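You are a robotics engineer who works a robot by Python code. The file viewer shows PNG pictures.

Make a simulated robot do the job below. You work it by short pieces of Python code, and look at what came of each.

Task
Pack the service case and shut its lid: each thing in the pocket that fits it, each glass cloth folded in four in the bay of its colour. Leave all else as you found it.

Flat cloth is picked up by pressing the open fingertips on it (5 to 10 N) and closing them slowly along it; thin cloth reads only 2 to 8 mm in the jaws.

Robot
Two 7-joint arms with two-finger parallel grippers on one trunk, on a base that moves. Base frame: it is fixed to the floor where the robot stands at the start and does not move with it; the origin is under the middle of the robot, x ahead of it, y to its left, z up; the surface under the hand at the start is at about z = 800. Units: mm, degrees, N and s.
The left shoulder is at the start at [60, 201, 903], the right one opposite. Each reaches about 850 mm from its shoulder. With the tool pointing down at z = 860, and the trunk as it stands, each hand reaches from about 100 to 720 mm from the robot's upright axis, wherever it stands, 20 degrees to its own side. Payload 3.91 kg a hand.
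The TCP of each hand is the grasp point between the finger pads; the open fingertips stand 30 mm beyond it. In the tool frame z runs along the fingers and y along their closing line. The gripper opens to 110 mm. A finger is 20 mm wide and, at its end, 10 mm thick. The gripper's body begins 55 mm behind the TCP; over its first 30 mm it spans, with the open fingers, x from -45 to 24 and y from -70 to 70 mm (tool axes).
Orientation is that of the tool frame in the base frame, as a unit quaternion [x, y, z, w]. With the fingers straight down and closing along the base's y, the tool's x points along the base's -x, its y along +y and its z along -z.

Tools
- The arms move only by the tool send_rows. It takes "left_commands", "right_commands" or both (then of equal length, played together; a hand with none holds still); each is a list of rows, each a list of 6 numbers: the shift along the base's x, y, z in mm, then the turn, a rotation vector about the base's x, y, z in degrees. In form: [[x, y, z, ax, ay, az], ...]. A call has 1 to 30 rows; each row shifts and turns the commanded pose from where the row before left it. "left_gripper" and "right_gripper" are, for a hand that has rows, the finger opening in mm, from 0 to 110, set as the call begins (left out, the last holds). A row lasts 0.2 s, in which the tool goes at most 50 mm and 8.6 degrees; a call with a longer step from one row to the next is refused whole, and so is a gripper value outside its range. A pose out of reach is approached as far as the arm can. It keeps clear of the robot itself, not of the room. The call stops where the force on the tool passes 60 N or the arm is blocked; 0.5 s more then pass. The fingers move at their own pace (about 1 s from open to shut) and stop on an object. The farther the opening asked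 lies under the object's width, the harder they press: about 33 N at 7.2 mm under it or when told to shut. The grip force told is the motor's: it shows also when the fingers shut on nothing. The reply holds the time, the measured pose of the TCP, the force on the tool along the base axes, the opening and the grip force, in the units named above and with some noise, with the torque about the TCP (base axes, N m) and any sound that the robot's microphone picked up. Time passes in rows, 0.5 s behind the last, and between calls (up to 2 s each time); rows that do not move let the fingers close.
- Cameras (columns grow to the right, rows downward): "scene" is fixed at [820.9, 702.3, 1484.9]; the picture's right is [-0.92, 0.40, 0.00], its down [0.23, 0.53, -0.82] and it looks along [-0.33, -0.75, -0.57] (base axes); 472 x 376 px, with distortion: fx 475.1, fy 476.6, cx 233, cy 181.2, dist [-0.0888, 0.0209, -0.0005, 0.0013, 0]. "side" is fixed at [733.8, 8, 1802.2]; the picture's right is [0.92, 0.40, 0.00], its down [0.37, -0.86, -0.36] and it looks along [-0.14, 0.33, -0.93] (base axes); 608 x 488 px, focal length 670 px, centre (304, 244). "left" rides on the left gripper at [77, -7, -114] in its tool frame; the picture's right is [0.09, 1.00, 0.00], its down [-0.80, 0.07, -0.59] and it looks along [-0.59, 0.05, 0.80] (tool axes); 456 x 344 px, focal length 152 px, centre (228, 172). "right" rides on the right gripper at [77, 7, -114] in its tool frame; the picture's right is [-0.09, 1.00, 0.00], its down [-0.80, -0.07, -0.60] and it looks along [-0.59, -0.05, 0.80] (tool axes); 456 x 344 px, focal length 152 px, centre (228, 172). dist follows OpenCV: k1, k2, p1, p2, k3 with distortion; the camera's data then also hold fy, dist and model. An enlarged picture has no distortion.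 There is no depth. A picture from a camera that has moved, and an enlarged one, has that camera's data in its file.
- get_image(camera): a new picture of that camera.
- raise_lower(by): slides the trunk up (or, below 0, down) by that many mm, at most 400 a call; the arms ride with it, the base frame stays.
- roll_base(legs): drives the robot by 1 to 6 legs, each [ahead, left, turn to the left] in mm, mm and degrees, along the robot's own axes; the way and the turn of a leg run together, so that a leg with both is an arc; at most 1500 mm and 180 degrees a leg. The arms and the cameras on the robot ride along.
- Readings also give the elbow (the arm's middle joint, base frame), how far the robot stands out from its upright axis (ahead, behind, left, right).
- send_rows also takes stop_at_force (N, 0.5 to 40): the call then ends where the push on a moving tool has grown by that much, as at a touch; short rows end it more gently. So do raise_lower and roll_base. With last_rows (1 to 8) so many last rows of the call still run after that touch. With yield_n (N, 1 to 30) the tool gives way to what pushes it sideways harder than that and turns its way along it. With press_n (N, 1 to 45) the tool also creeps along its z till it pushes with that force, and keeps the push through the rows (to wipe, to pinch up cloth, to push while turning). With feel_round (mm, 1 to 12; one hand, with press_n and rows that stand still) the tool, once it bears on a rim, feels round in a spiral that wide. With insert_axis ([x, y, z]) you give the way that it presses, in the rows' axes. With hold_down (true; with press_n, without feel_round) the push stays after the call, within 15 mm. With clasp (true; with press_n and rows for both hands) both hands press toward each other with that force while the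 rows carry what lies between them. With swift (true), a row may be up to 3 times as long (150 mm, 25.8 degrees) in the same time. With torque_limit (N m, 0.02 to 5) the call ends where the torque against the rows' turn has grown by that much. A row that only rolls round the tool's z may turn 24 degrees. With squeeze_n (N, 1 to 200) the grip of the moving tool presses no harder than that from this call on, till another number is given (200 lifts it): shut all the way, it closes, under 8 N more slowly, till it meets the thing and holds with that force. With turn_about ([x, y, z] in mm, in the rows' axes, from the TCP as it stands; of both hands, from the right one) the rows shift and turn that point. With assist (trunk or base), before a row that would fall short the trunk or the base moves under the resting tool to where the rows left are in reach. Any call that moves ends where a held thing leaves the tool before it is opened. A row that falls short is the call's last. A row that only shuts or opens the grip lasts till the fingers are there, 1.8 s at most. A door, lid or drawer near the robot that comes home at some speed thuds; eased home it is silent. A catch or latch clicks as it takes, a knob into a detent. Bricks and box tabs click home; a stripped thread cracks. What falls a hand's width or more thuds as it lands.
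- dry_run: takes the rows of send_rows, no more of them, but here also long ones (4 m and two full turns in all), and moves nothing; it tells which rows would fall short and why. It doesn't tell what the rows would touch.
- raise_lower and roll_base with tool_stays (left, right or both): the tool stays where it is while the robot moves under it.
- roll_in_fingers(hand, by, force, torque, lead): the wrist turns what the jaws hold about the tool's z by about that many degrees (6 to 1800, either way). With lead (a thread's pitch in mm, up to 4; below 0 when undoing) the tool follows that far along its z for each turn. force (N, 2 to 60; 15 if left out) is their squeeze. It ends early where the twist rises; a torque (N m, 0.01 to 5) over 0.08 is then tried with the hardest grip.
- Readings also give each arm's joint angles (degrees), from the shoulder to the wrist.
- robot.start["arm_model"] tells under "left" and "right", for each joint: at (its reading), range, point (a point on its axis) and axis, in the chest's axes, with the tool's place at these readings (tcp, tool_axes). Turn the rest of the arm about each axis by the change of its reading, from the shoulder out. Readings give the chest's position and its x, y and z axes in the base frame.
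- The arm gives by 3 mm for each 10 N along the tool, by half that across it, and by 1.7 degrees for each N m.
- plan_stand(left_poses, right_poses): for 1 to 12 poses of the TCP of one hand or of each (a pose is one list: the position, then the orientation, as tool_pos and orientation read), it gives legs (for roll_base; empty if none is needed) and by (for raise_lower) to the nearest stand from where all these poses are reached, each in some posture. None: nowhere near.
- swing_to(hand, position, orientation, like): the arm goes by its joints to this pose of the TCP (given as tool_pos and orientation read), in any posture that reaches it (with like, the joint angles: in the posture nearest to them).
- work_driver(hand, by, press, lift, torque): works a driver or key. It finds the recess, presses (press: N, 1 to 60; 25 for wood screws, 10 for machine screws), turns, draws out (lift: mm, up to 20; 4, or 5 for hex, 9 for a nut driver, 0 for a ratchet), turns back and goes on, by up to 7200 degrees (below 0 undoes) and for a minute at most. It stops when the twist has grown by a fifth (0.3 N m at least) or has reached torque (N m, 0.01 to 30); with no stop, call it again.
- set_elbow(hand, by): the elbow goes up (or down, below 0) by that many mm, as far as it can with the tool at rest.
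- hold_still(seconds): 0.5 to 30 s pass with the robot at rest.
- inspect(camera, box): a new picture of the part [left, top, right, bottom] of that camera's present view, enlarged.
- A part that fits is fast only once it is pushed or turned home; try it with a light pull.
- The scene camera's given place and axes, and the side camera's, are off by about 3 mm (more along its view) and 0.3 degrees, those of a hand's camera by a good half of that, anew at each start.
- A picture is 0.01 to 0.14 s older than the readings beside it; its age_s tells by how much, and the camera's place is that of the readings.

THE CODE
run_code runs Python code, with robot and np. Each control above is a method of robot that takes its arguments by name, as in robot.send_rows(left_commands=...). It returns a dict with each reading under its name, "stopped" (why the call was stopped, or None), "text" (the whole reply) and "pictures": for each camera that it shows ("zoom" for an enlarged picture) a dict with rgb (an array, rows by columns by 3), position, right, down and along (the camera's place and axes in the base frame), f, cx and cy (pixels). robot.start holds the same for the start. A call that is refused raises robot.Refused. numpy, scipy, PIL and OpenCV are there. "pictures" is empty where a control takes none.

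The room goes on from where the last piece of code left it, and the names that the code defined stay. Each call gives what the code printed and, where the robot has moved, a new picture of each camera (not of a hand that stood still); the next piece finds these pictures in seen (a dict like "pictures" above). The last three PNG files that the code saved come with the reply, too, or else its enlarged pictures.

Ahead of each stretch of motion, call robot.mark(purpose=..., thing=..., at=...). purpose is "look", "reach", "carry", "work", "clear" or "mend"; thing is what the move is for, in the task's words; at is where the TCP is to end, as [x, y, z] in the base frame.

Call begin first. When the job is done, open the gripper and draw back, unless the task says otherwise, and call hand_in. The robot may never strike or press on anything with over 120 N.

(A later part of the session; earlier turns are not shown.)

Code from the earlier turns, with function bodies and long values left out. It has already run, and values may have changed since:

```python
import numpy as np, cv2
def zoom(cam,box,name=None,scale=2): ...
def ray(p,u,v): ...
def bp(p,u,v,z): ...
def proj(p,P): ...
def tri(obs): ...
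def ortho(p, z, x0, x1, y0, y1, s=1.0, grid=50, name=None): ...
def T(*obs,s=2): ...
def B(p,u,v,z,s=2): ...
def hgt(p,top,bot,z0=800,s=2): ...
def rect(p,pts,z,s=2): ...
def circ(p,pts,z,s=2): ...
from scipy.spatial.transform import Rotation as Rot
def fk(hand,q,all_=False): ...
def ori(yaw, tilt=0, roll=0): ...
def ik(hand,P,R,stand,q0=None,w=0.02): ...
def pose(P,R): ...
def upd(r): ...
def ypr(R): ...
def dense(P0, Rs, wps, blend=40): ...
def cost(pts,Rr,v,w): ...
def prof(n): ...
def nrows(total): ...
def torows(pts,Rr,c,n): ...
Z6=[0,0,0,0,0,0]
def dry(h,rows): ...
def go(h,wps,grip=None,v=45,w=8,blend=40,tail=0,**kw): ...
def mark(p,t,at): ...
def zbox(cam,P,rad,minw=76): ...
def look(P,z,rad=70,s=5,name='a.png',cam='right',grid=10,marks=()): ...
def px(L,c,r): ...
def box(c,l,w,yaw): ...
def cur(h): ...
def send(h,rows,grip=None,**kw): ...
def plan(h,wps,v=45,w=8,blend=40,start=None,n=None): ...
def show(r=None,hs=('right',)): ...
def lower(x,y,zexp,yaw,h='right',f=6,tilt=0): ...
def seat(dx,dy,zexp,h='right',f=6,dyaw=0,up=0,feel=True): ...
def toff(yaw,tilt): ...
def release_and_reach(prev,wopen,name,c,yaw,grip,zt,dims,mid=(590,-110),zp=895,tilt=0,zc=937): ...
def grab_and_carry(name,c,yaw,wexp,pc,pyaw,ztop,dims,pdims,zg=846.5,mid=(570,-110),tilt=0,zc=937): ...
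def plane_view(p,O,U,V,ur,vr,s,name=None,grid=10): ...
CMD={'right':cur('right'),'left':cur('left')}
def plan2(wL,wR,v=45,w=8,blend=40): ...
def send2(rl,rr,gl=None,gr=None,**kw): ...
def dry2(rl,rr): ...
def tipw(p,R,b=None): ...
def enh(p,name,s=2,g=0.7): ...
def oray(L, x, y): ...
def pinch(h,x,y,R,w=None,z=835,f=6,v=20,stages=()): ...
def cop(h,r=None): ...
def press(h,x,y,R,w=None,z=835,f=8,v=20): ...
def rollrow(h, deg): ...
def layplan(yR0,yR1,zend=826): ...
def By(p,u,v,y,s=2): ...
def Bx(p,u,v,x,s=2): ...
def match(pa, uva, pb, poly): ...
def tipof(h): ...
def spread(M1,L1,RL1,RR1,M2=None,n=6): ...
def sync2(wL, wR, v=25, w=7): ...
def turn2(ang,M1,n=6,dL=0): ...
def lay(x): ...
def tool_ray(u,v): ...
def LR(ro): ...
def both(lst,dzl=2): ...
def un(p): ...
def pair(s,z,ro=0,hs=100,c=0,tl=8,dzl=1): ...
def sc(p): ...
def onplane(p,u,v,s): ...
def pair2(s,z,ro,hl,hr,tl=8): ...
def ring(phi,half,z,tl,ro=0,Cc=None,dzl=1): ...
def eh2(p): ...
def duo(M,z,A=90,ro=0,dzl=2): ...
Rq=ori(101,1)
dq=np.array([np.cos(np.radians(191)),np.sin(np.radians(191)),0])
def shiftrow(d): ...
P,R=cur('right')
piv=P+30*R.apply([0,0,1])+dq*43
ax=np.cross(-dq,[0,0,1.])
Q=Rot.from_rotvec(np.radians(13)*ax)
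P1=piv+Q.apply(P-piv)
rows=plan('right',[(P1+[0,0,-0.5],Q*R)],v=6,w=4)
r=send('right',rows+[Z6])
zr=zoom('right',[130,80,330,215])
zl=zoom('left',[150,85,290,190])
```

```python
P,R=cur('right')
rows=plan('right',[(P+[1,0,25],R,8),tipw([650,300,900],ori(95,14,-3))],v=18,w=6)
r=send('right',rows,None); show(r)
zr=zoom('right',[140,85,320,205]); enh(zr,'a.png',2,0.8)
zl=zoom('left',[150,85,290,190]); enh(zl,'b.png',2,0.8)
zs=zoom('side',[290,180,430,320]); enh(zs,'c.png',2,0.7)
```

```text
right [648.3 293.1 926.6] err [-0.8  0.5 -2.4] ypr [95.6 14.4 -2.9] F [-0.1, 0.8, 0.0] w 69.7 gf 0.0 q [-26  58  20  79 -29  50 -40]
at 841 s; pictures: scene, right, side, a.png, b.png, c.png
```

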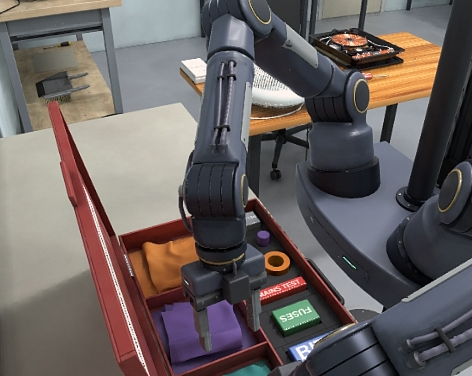

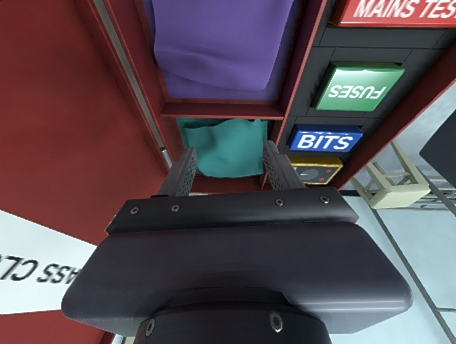

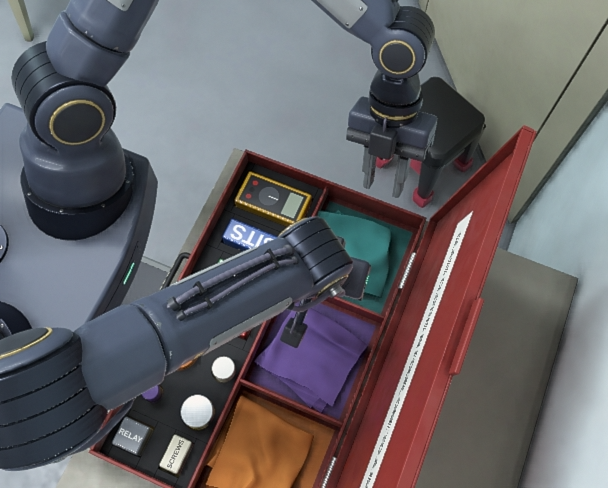

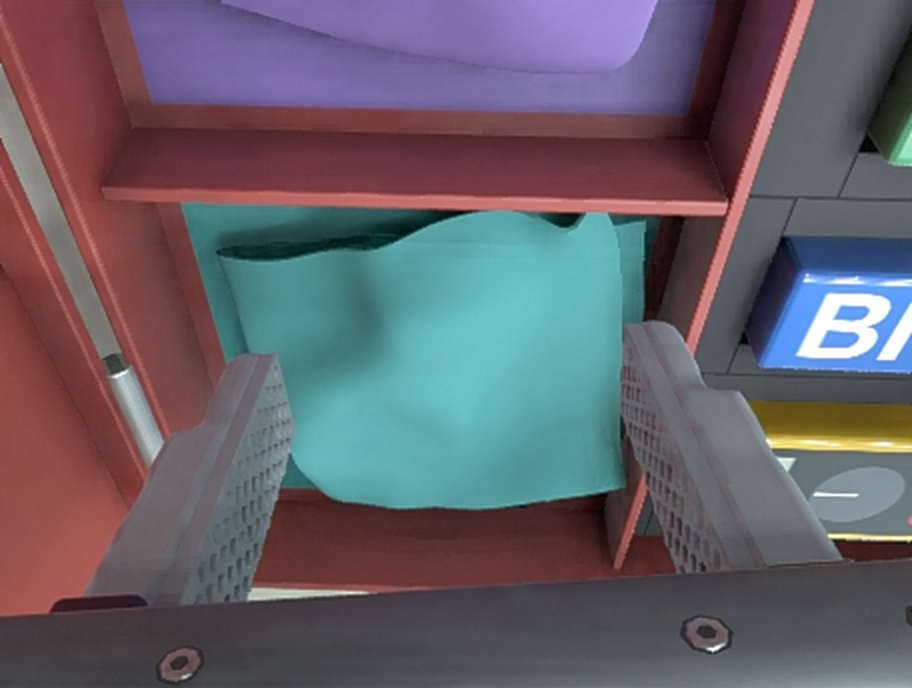

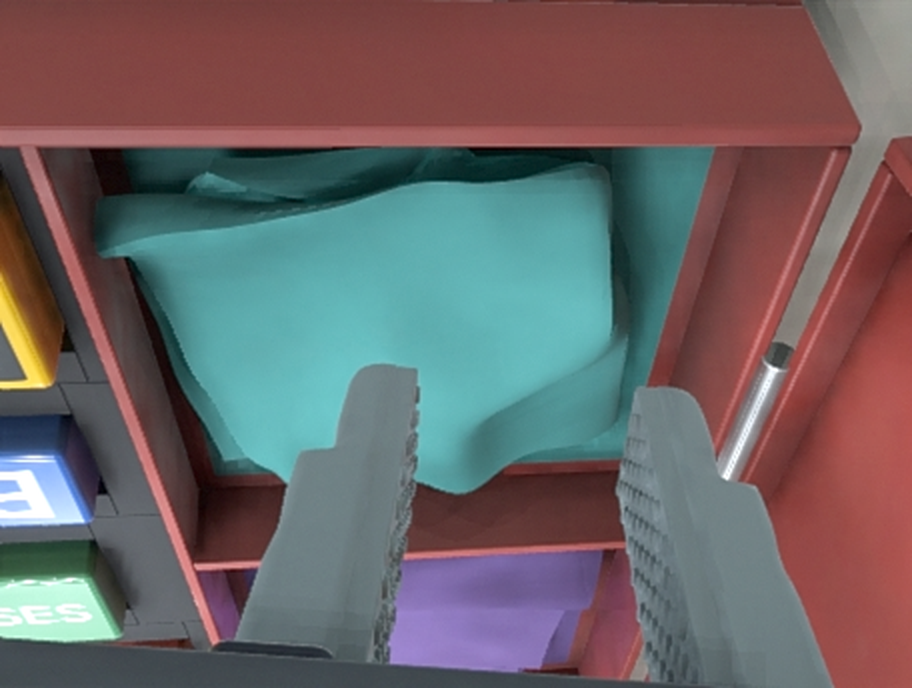

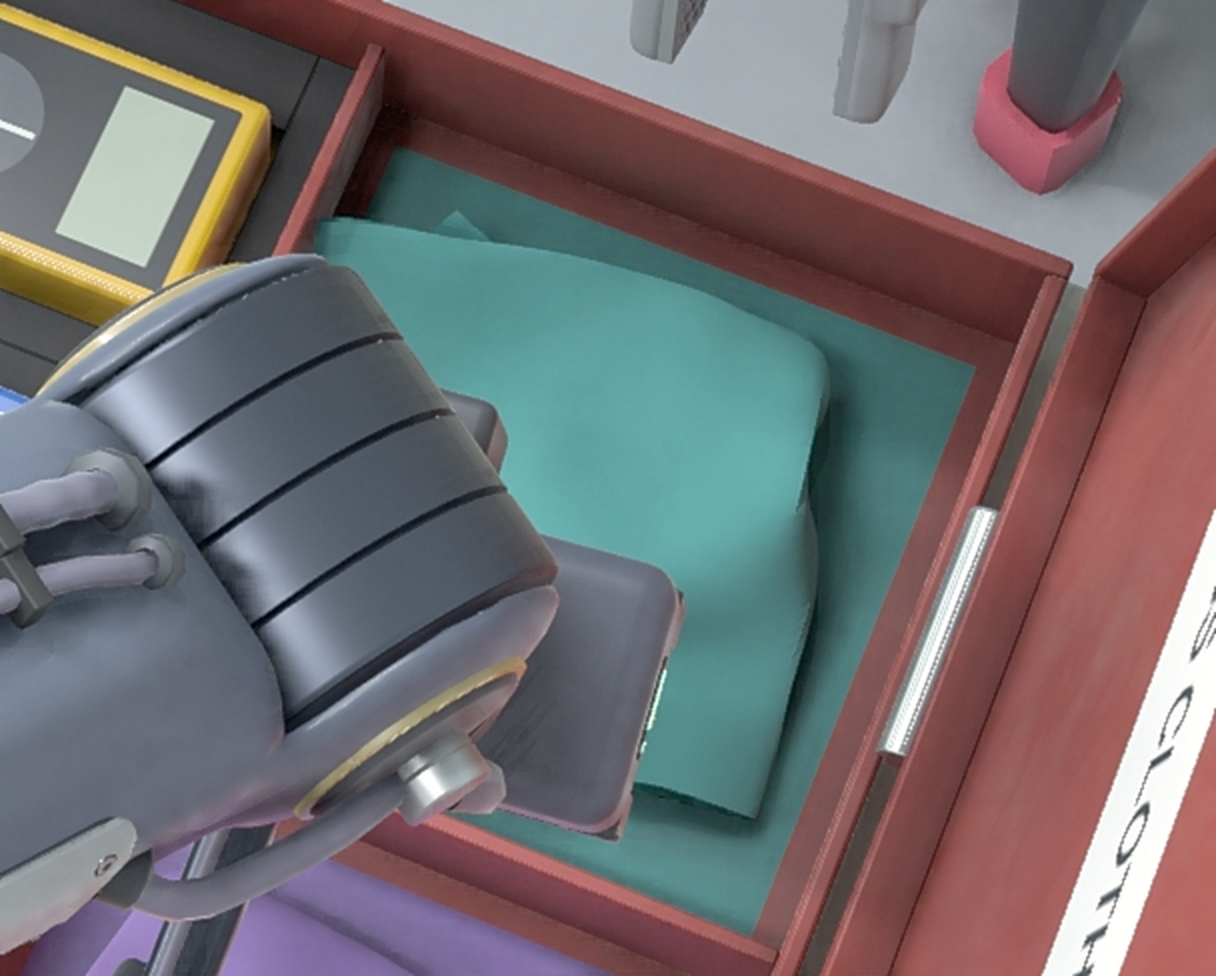

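```python
print('fold end',T((zr,218,251),(zs,755,818)),'inner',B(zr,645,222,810))
print('crease end',T((zr,622,487),(zs,318,218)), T((zl,100,200),(zs,318,218)))
print('arch',match(zl,(460,492),zr,[(380,250),(430,225),(490,211),(540,215)]))
print('centre corner',match(zs,(815,345),zl,[(520,178),(560,170),(600,166),(610,180)]))
print('crease mid',match(zs,(640,272),zl,[(300,207),(400,186),(480,182),(520,178)]))
print('bottom crease end',T((zl,207,172),(zs,458,212)))
```

```text
fold end (array([723.4, 330.6, 812.1]), [array([-2.5, -2.4]), array([-1.6, -4.2])]) inner [591.2 319.2 810. ]
crease end (array([583.2, 414.5, 835.5]), [array([-0.6,  0. ]), array([-0.9, -0.2])]) (array([583.8, 421.2, 818.5]), [array([-6.6,  0.3]), array([5.2, 3.3])])
arch (np.float64(6.3), array([671. , 317.6, 830.8]), array([380., 250.]))
centre corner (np.float64(0.3), array([697.6, 434.5, 825.1]), array([585., 168.]))
crease mid (np.float64(0.2), array([655. , 433.5, 829.9]), array([400., 186.]))
bottom crease end (array([611.9, 433.2, 824.5]), [array([-2.6,  0.2]), array([2.2, 1.1])])
at 841 s; pictures: none, as the robot has not moved
```

```python
Rl=ori(-90,12)
mark('work','teal glass cloth',[652,418,843])
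rows=plan('left',[tipw([639,412,862],Rl,10),tipw([639,411,819],Rl)],v=18,w=6)
r=send('left',rows,52); show(r,('left',))
r=send('left',[Z6]*3,press_n=5); show(r,('left',)); print(cop('left'))
r=send('left',[[3,0.5,0,0,0,0]]*4,press_n=4); show(r,('left',))
P,R=cur('left')
mark('clear','teal glass cloth',[650,440,950])
rows=plan('left',[(P+[0,2,35],R,10),tipw([640,440,925],ori(-90,15))],v=22,w=6)
r=send('left',rows); show(r,('left',))
zr=zoom('right',[140,85,320,205]); enh(zr,'a.png',2,0.8)
zl=zoom('left',[150,75,310,195]); enh(zl,'b.png',2,0.8)
zs=zoom('side',[290,180,430,320]); enh(zs,'c.png',2,0.7)
```

```text
left [639.2 416.2 849. ] err [ 0.2 -1.1  0.6] ypr [-90.1  12.    0.1] F [-0.3, -0.4, -0.2] w 52.1 gf 0.0 q [ 35  40  28 102 -37  45 -77]
left [638.1 414.4 846.2] err [0. 0. 0.] ypr [-90.1  12.   -0. ] F [0.1, -0.2, 2.5] w 52.1 gf 0.1 q [ 35  40  27 102 -37  45 -77]
(np.float64(-8.6), np.float64(29.7), np.float64(2.4))
left [651.  417.1 844.1] err [0. 0. 0.] ypr [-90.3  12.   -0.2] F [-1.2, -1.3, 3.4] w 52.1 gf 0.1 q [ 35  42  27  99 -37  47 -78]
left [640.8 446.8 953.1] err [ 0.8 -1.  -0.9] ypr [-89.7  15.    0.2] F [0.8, 0.0, -0.1] w 52.1 gf 0.0 q [ 42  29  35  96 -24  61 -88]
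at 847 s; pictures: scene, left, side, a.png, b.png, c.png
```

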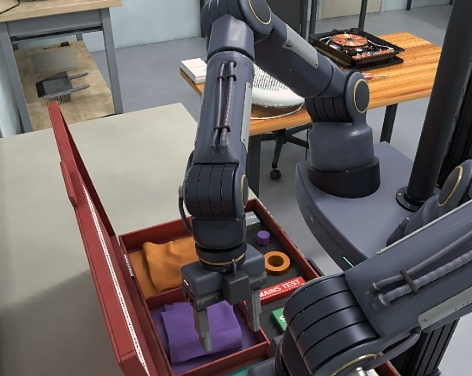

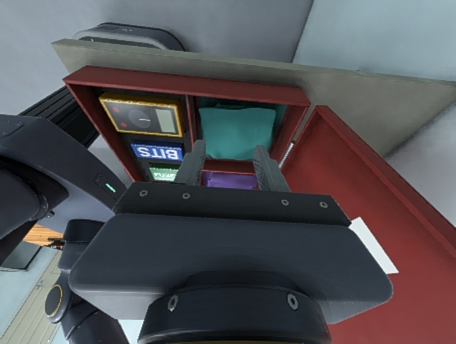

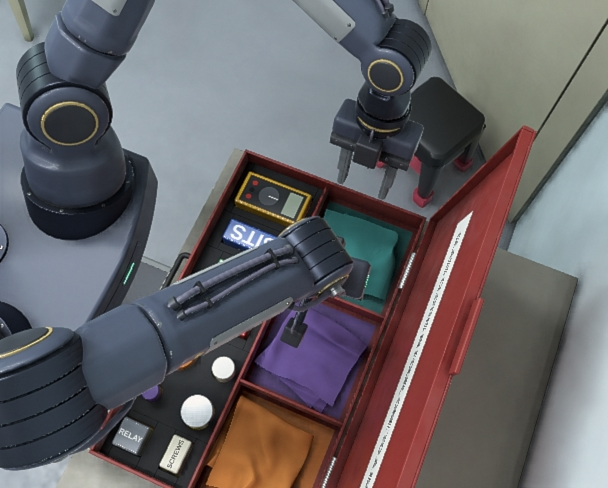

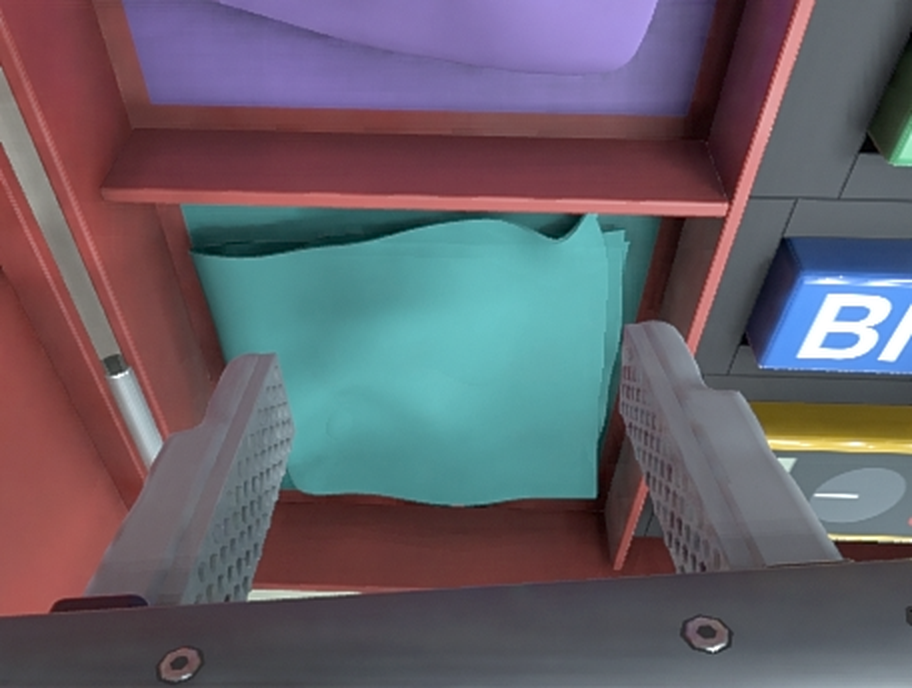

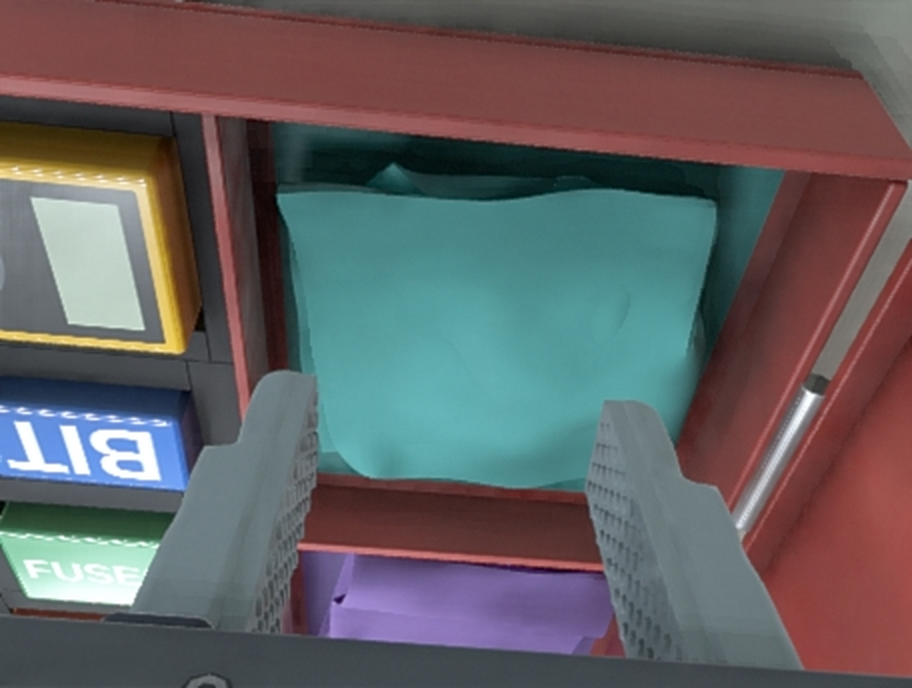

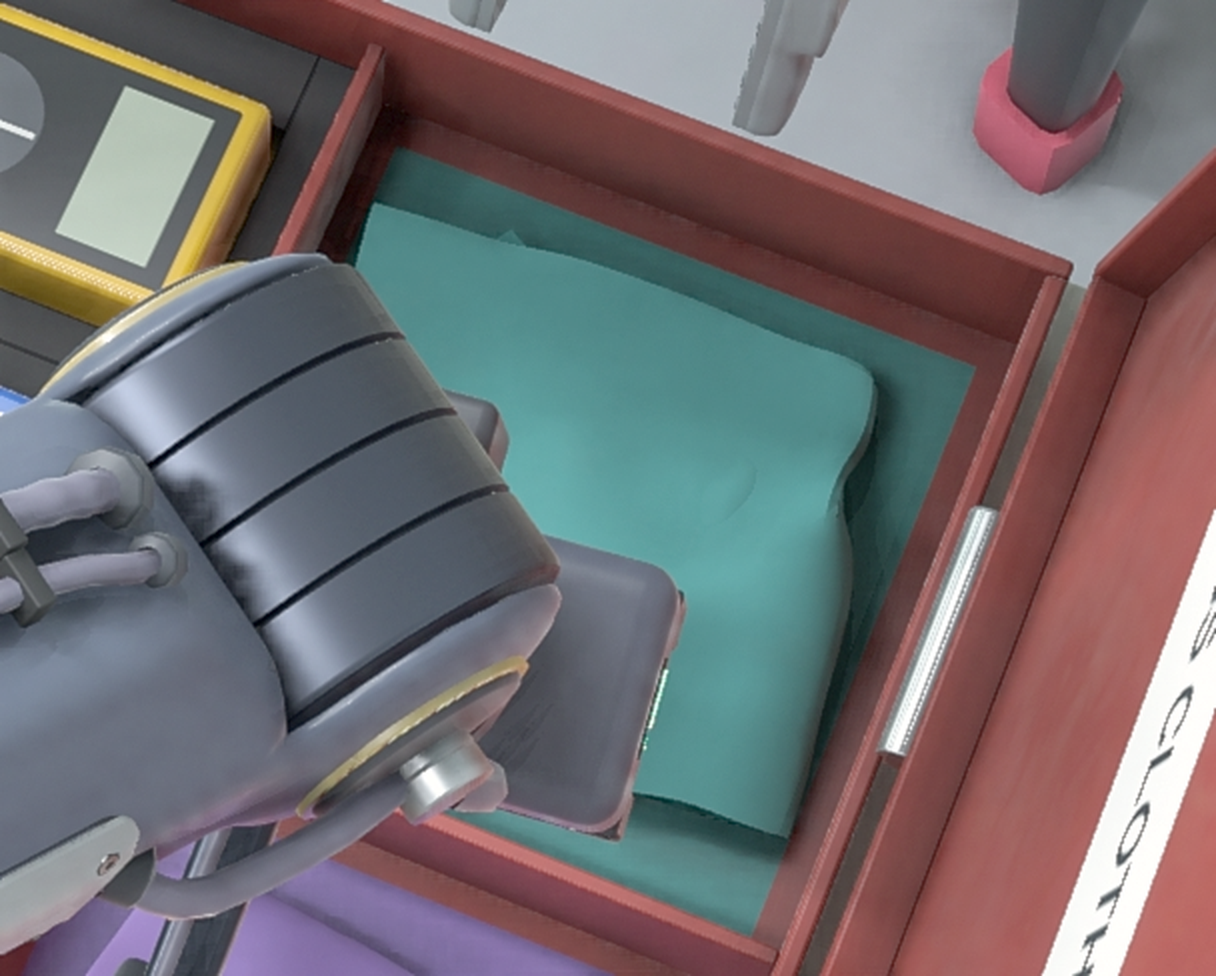

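```python
from PIL import Image
ps=robot.get_image(camera="scene")["pictures"]["scene"]
pd=robot.get_image(camera="side")["pictures"]["side"]
Image.fromarray(ps["rgb"]).resize((944,752),Image.LANCZOS).save("a_scene.png")
Image.fromarray(pd["rgb"]).resize((1216,976),Image.LANCZOS).save("a_side.png")
print(CMD)
```

```text
{'right': (array([649.115, 292.636, 929.07 ]), Rotation.from_matrix(array([[ 0.09717412, -0.99483018,  0.02949761],
                            [-0.96550072, -0.08703215,  0.24542567],
                            [-0.24158963, -0.05232898, -0.96896653]]))), 'left': (array([640.   , 447.763, 953.977]), Rotation.from_matrix(array([[-0.00000295,  1.        , -0.00001732],
                            [ 0.9659274 , -0.00000163, -0.25881317],
                            [-0.25881317, -0.00001749, -0.9659274 ]])))}
at 847 s; pictures: a_scene.png, a_side.png
```

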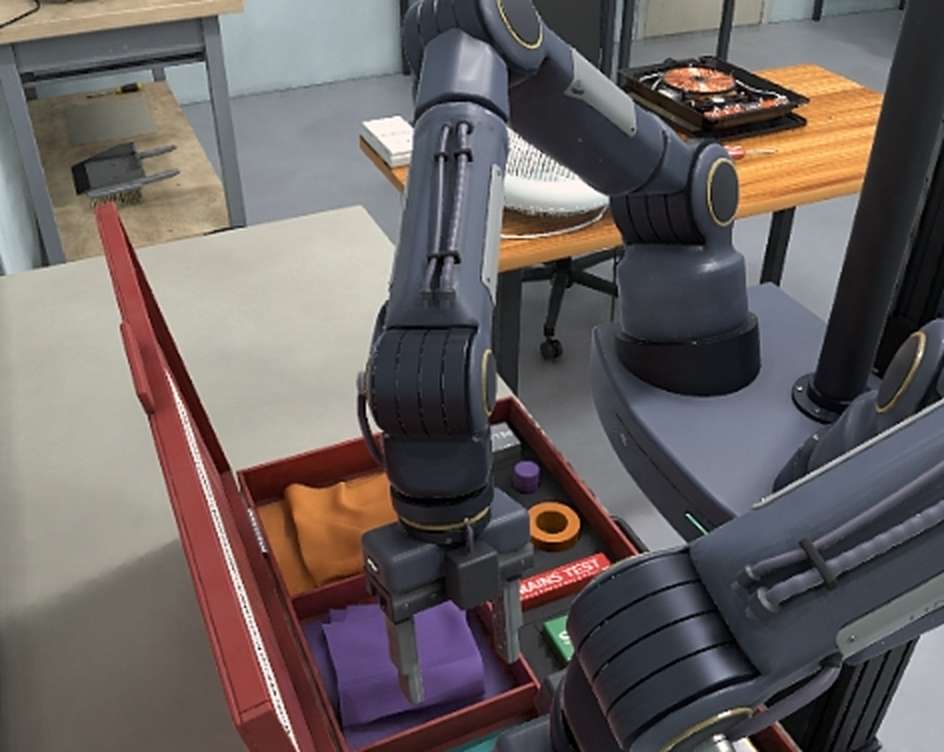

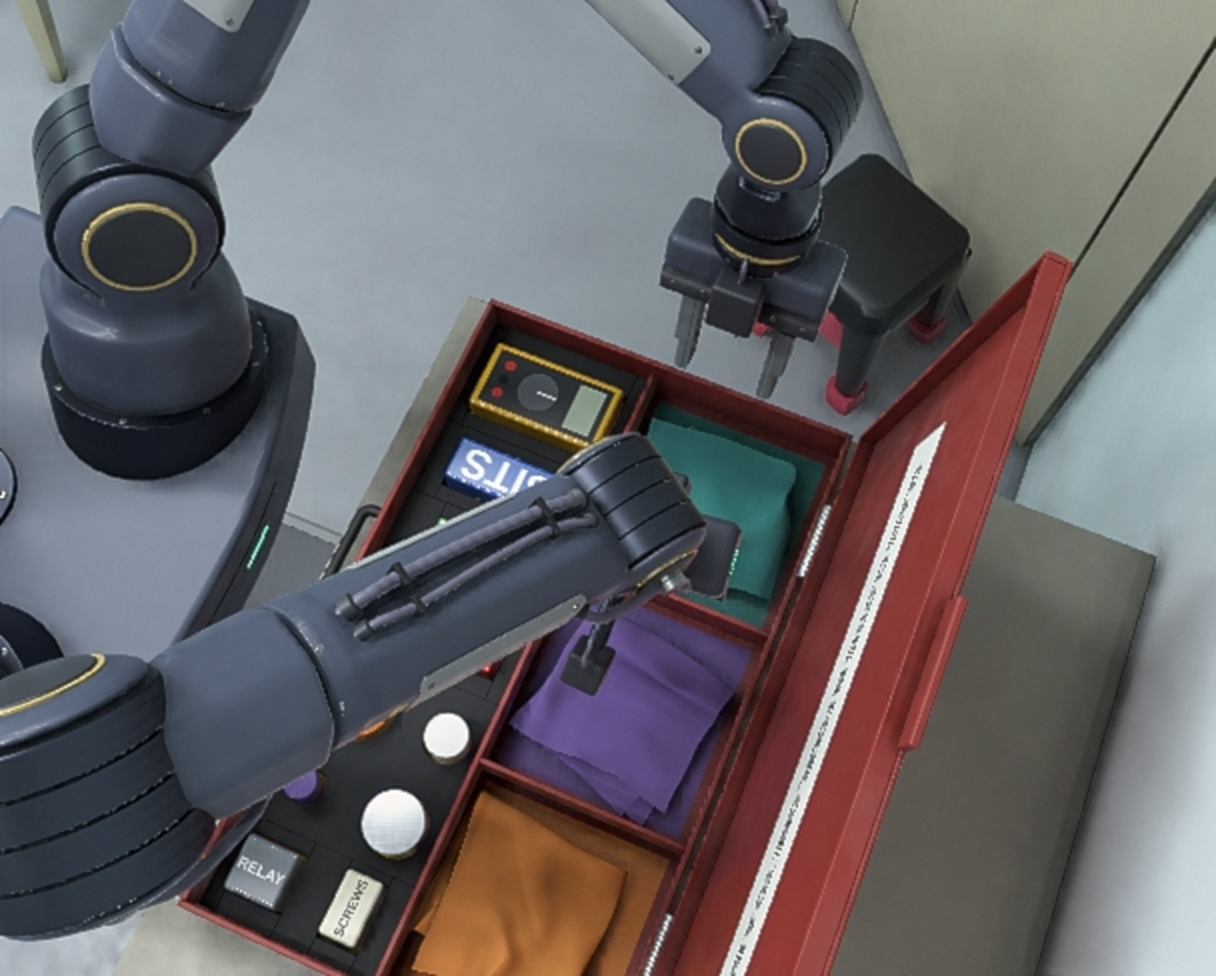

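```python
z1=zoom("side",[420,280,520,390],"t_side.png",2)
z2=zoom("scene",[40,140,120,220],"t_scene.png",2)
z3=zoom("side",[340,190,500,488],"t_label.png",2)
print(z1['rgb'].shape,z2['rgb'].shape,z3['rgb'].shape)
```

```text
(488, 608, 3) (376, 472, 3) (488, 608, 3)
at 847 s; pictures: t_side.png, t_scene.png, t_label.png
```

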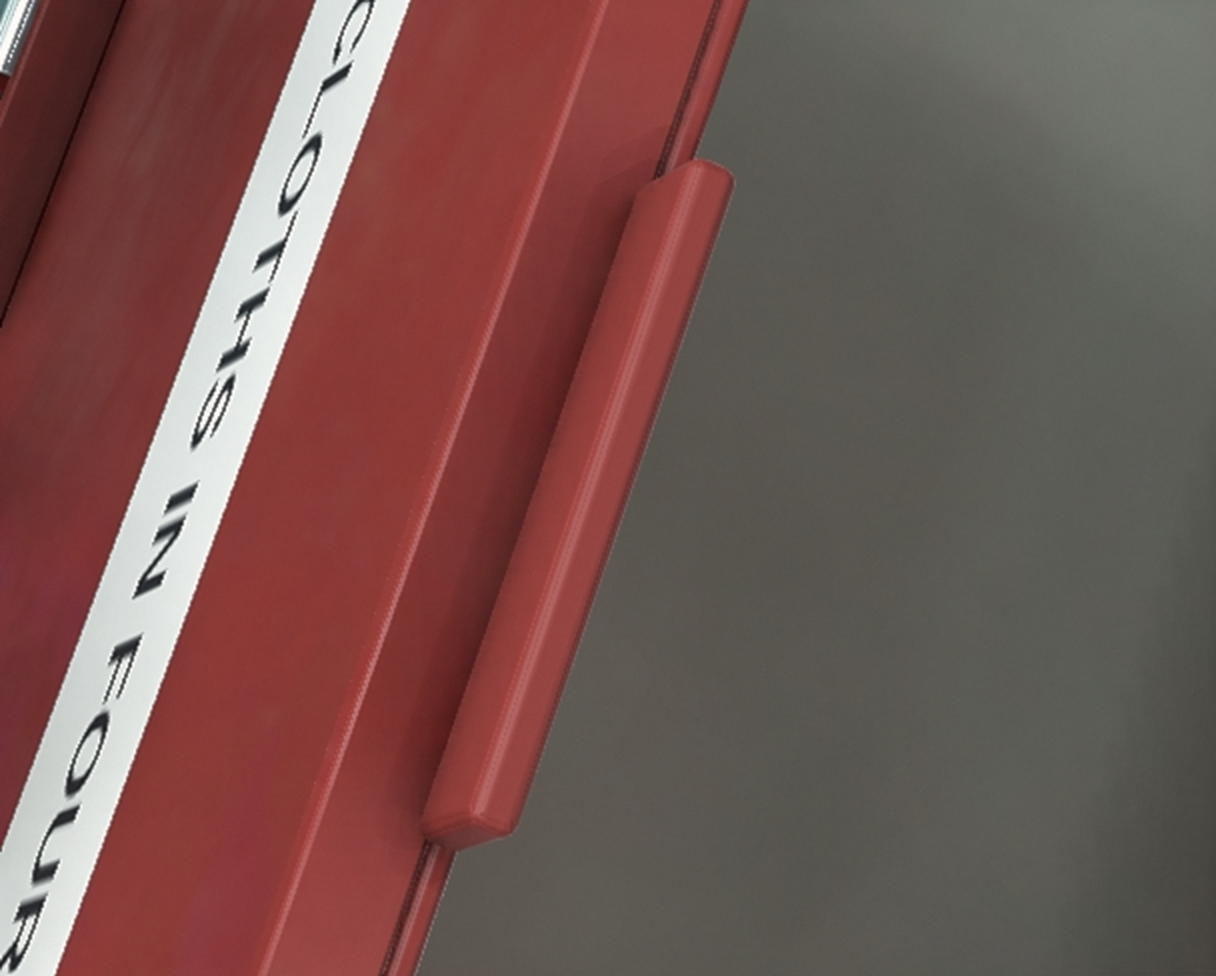

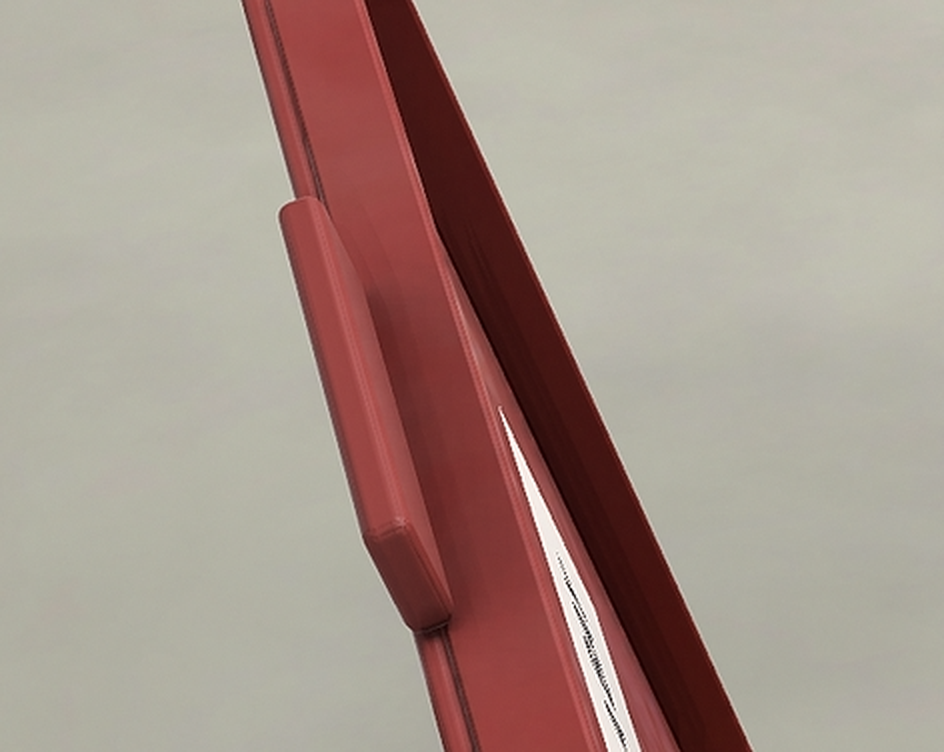

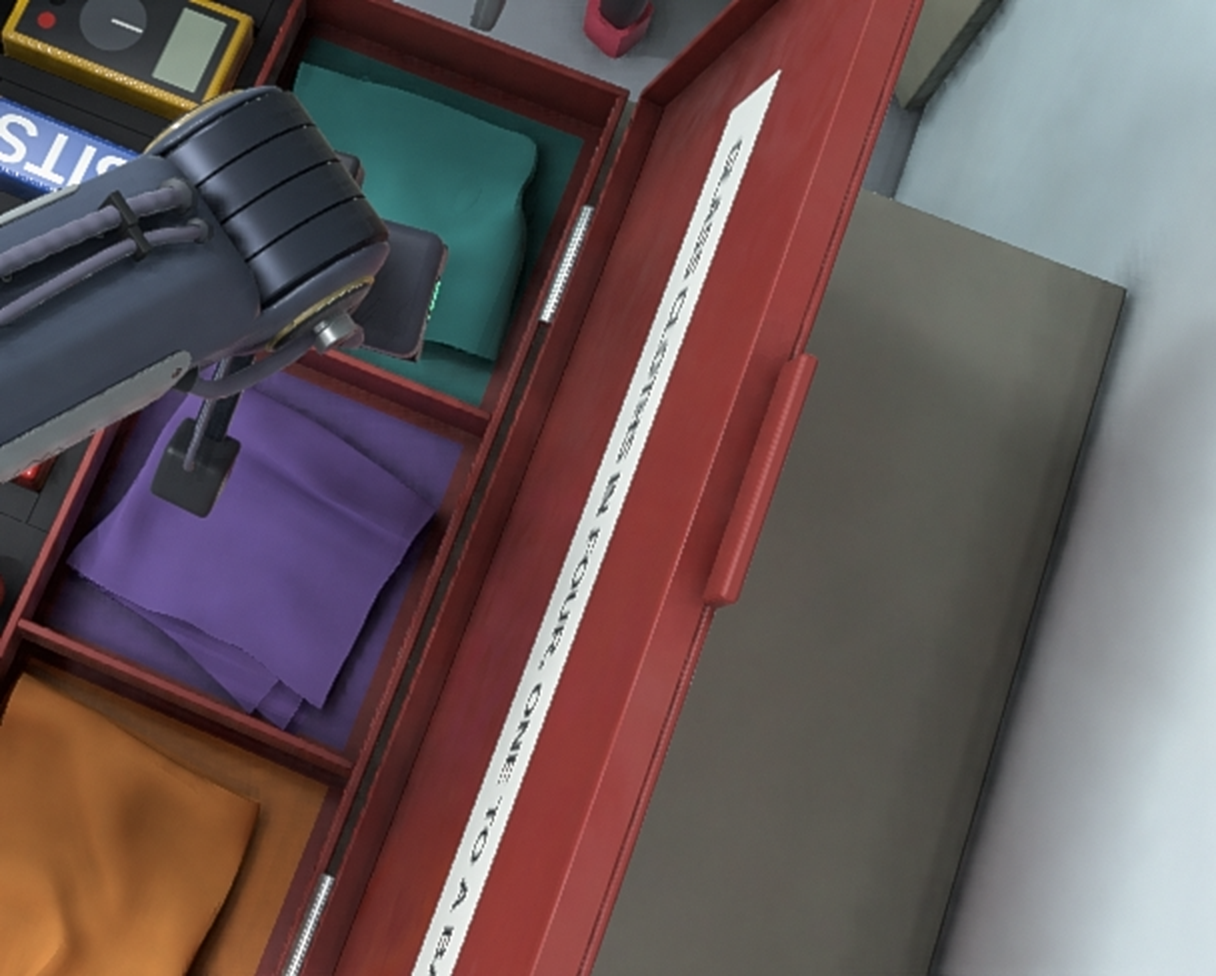

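```python
print('-y top front',T((z1,480,822),(z2,320,197)))
print('-y top rear ',T((z1,519,834),(z2,278,207)))
print('+y top front',T((z1,697,157),(z2,406,521)))
print('+y top rear ',T((z1,737,174),(z2,363,536)))
print('+y base front',T((z1,637,186),(z2,453,619)))
z4=zoom("side",[490,110,560,180],"t_side2.png",2)
z5=zoom("scene",[95,320,165,376],"t_scene2.png",2)
z6=zoom("side",[385,200,455,300],"t_side3.png",2)
```

```text
-y top front (array([ 816.9,  171. , 1173. ]), [array([-6.8, -3.1]), array([-6.2,  0.5])])
-y top rear  (array([ 821.6,  171.4, 1173. ]), [array([-4.2, -1.9]), array([-3.9,  0.4])])
+y top front (array([ 816.2,  249.7, 1173.7]), [array([-3.1, -1.3]), array([-3.2,  0.4])])
+y top rear  (array([ 821. ,  249.8, 1173. ]), [array([-2.4, -1. ]), array([-2.5,  0.3])])
+y base front (array([ 813.3,  249.7, 1158.2]), [array([-1.8, -0.8]), array([-1.9,  0.3])])
at 847 s; pictures: t_side2.png, t_scene2.png, t_side3.png
```

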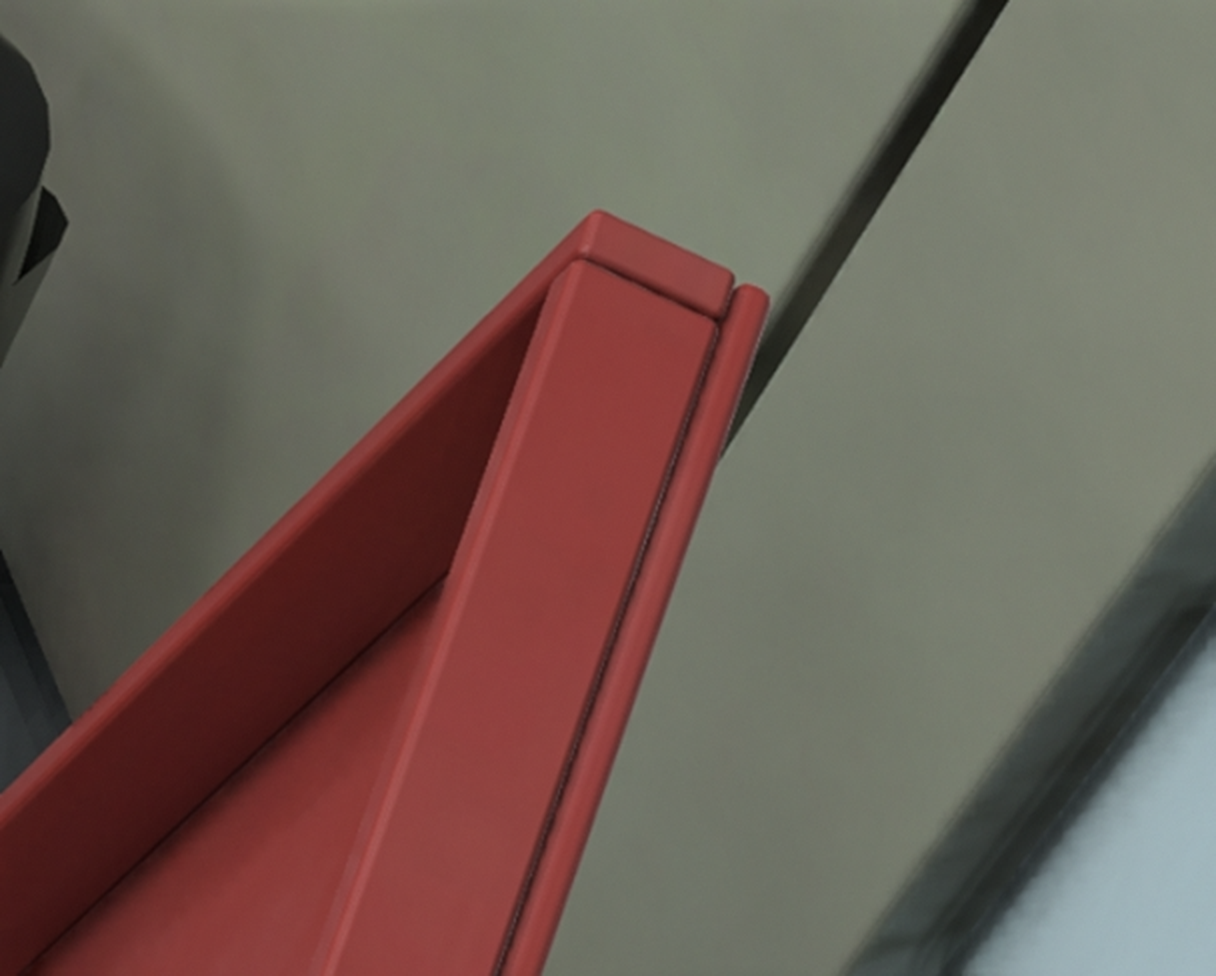

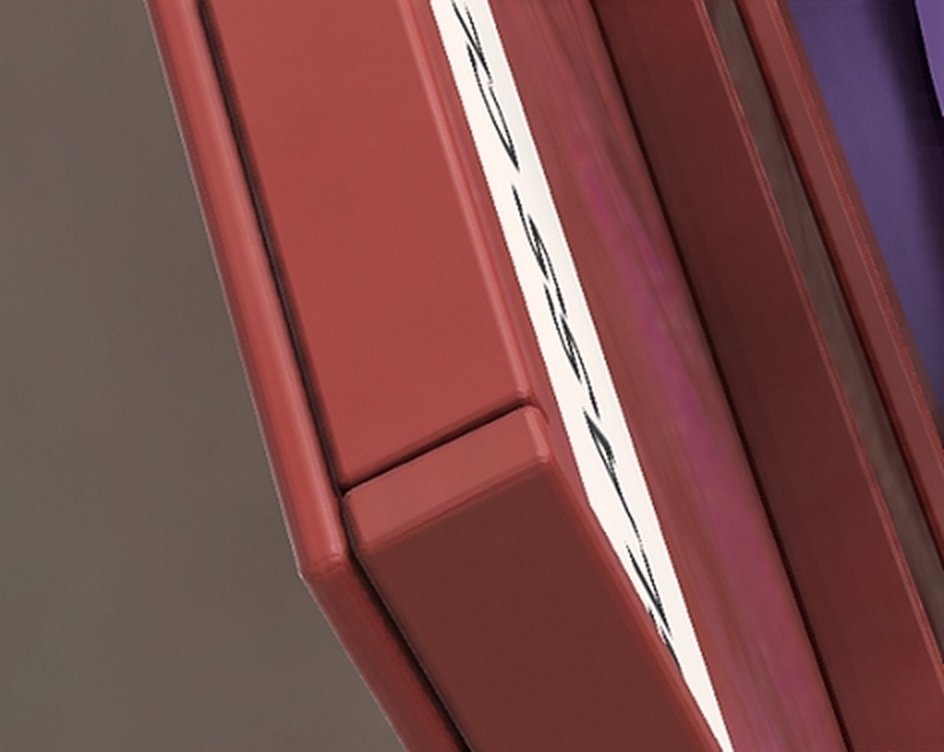

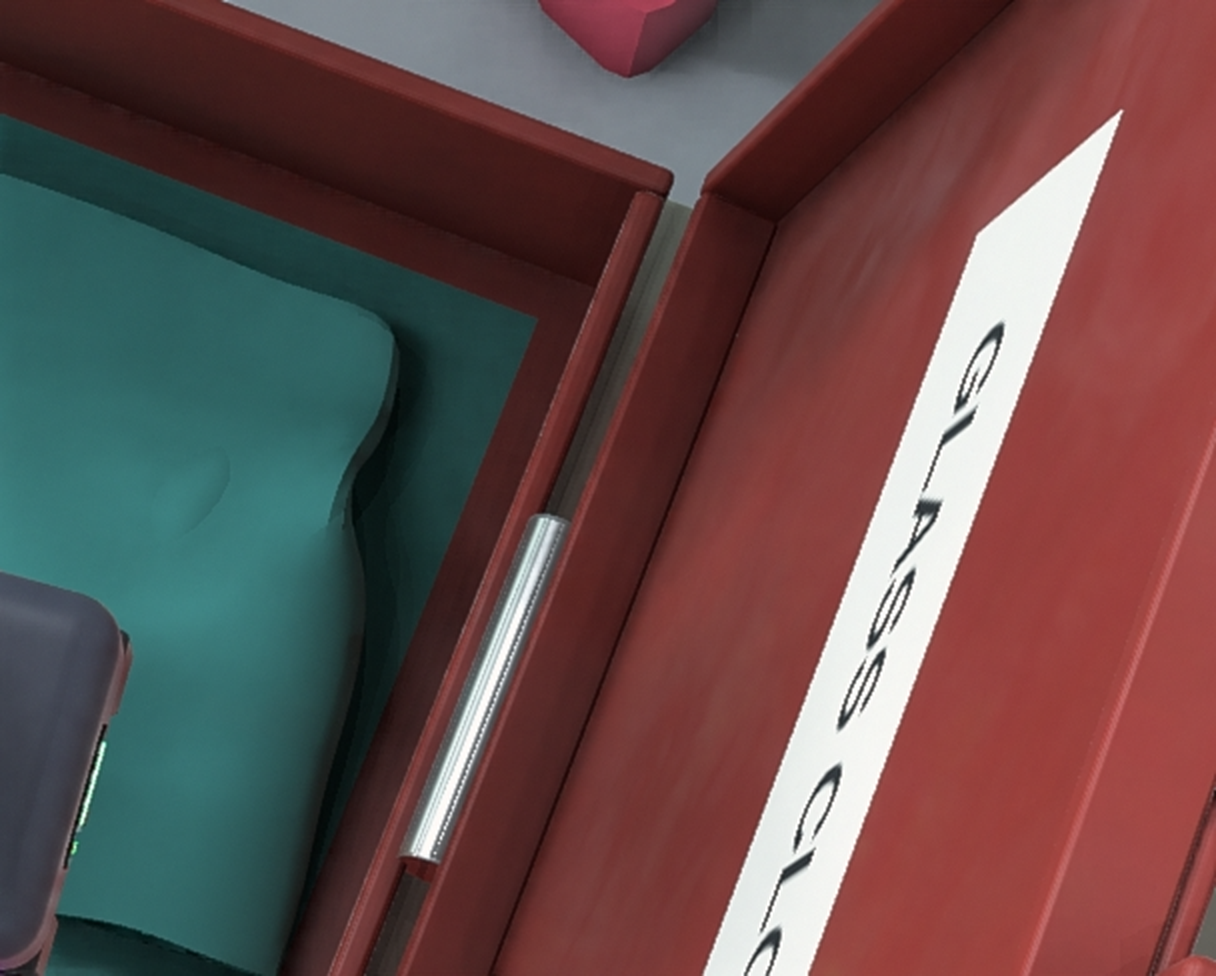

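```python
print('rim corner',T((z4,594,207),(z5,553,462)))
print('outer corner',T((z4,771,294),(z5,299,577)))
print('skirt/panel',T((z4,737,274),(z5,358,558)))
for z in (848,850,853,856):
    print(z,'hinge',B(z6,550,521,z),B(z6,420,865,z),'case corner',B(z6,675,173,z))
z7=zoom("scene",[105,225,165,295],"t_scene3.png",2)
z8=zoom("side",[290,430,370,488],"t_side4.png",2)
pl=robot.get_image(camera="left")["pictures"]["left"]; pr=robot.get_image(camera="right")["pictures"]["right"]
Image.fromarray(np.hstack([pl['rgb'],pr['rgb']])).resize((1824,688),Image.LANCZOS).save("hands.png")
```

```text
rim corner (array([ 801.6,  465.1, 1158.9]), [array([-4.3, -1.8]), array([-5.9,  1.7])])
outer corner (array([ 817.3,  464.8, 1156.3]), [array([-3. , -1.1]), array([-4.1,  1.2])])
skirt/panel (array([ 814. ,  465.2, 1156.7]), [array([-4.5, -1.8]), array([-6.2,  1.7])])
848 hinge [746.3 402.3 848. ] [747.1 341.6 848. ] case corner [744.4 465.8 848. ]
850 hinge [746.3 401.4 850. ] [747.1 340.9 850. ] case corner [744.4 464.8 850. ]
853 hinge [746.2 400.2 853. ] [747.1 339.9 853. ] case corner [744.4 463.4 853. ]
856 hinge [746.2 399.  856. ] [747.  338.8 856. ] case corner [744.4 461.9 856. ]
at 847 s; pictures: t_scene3.png, t_side4.png, hands.png
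```

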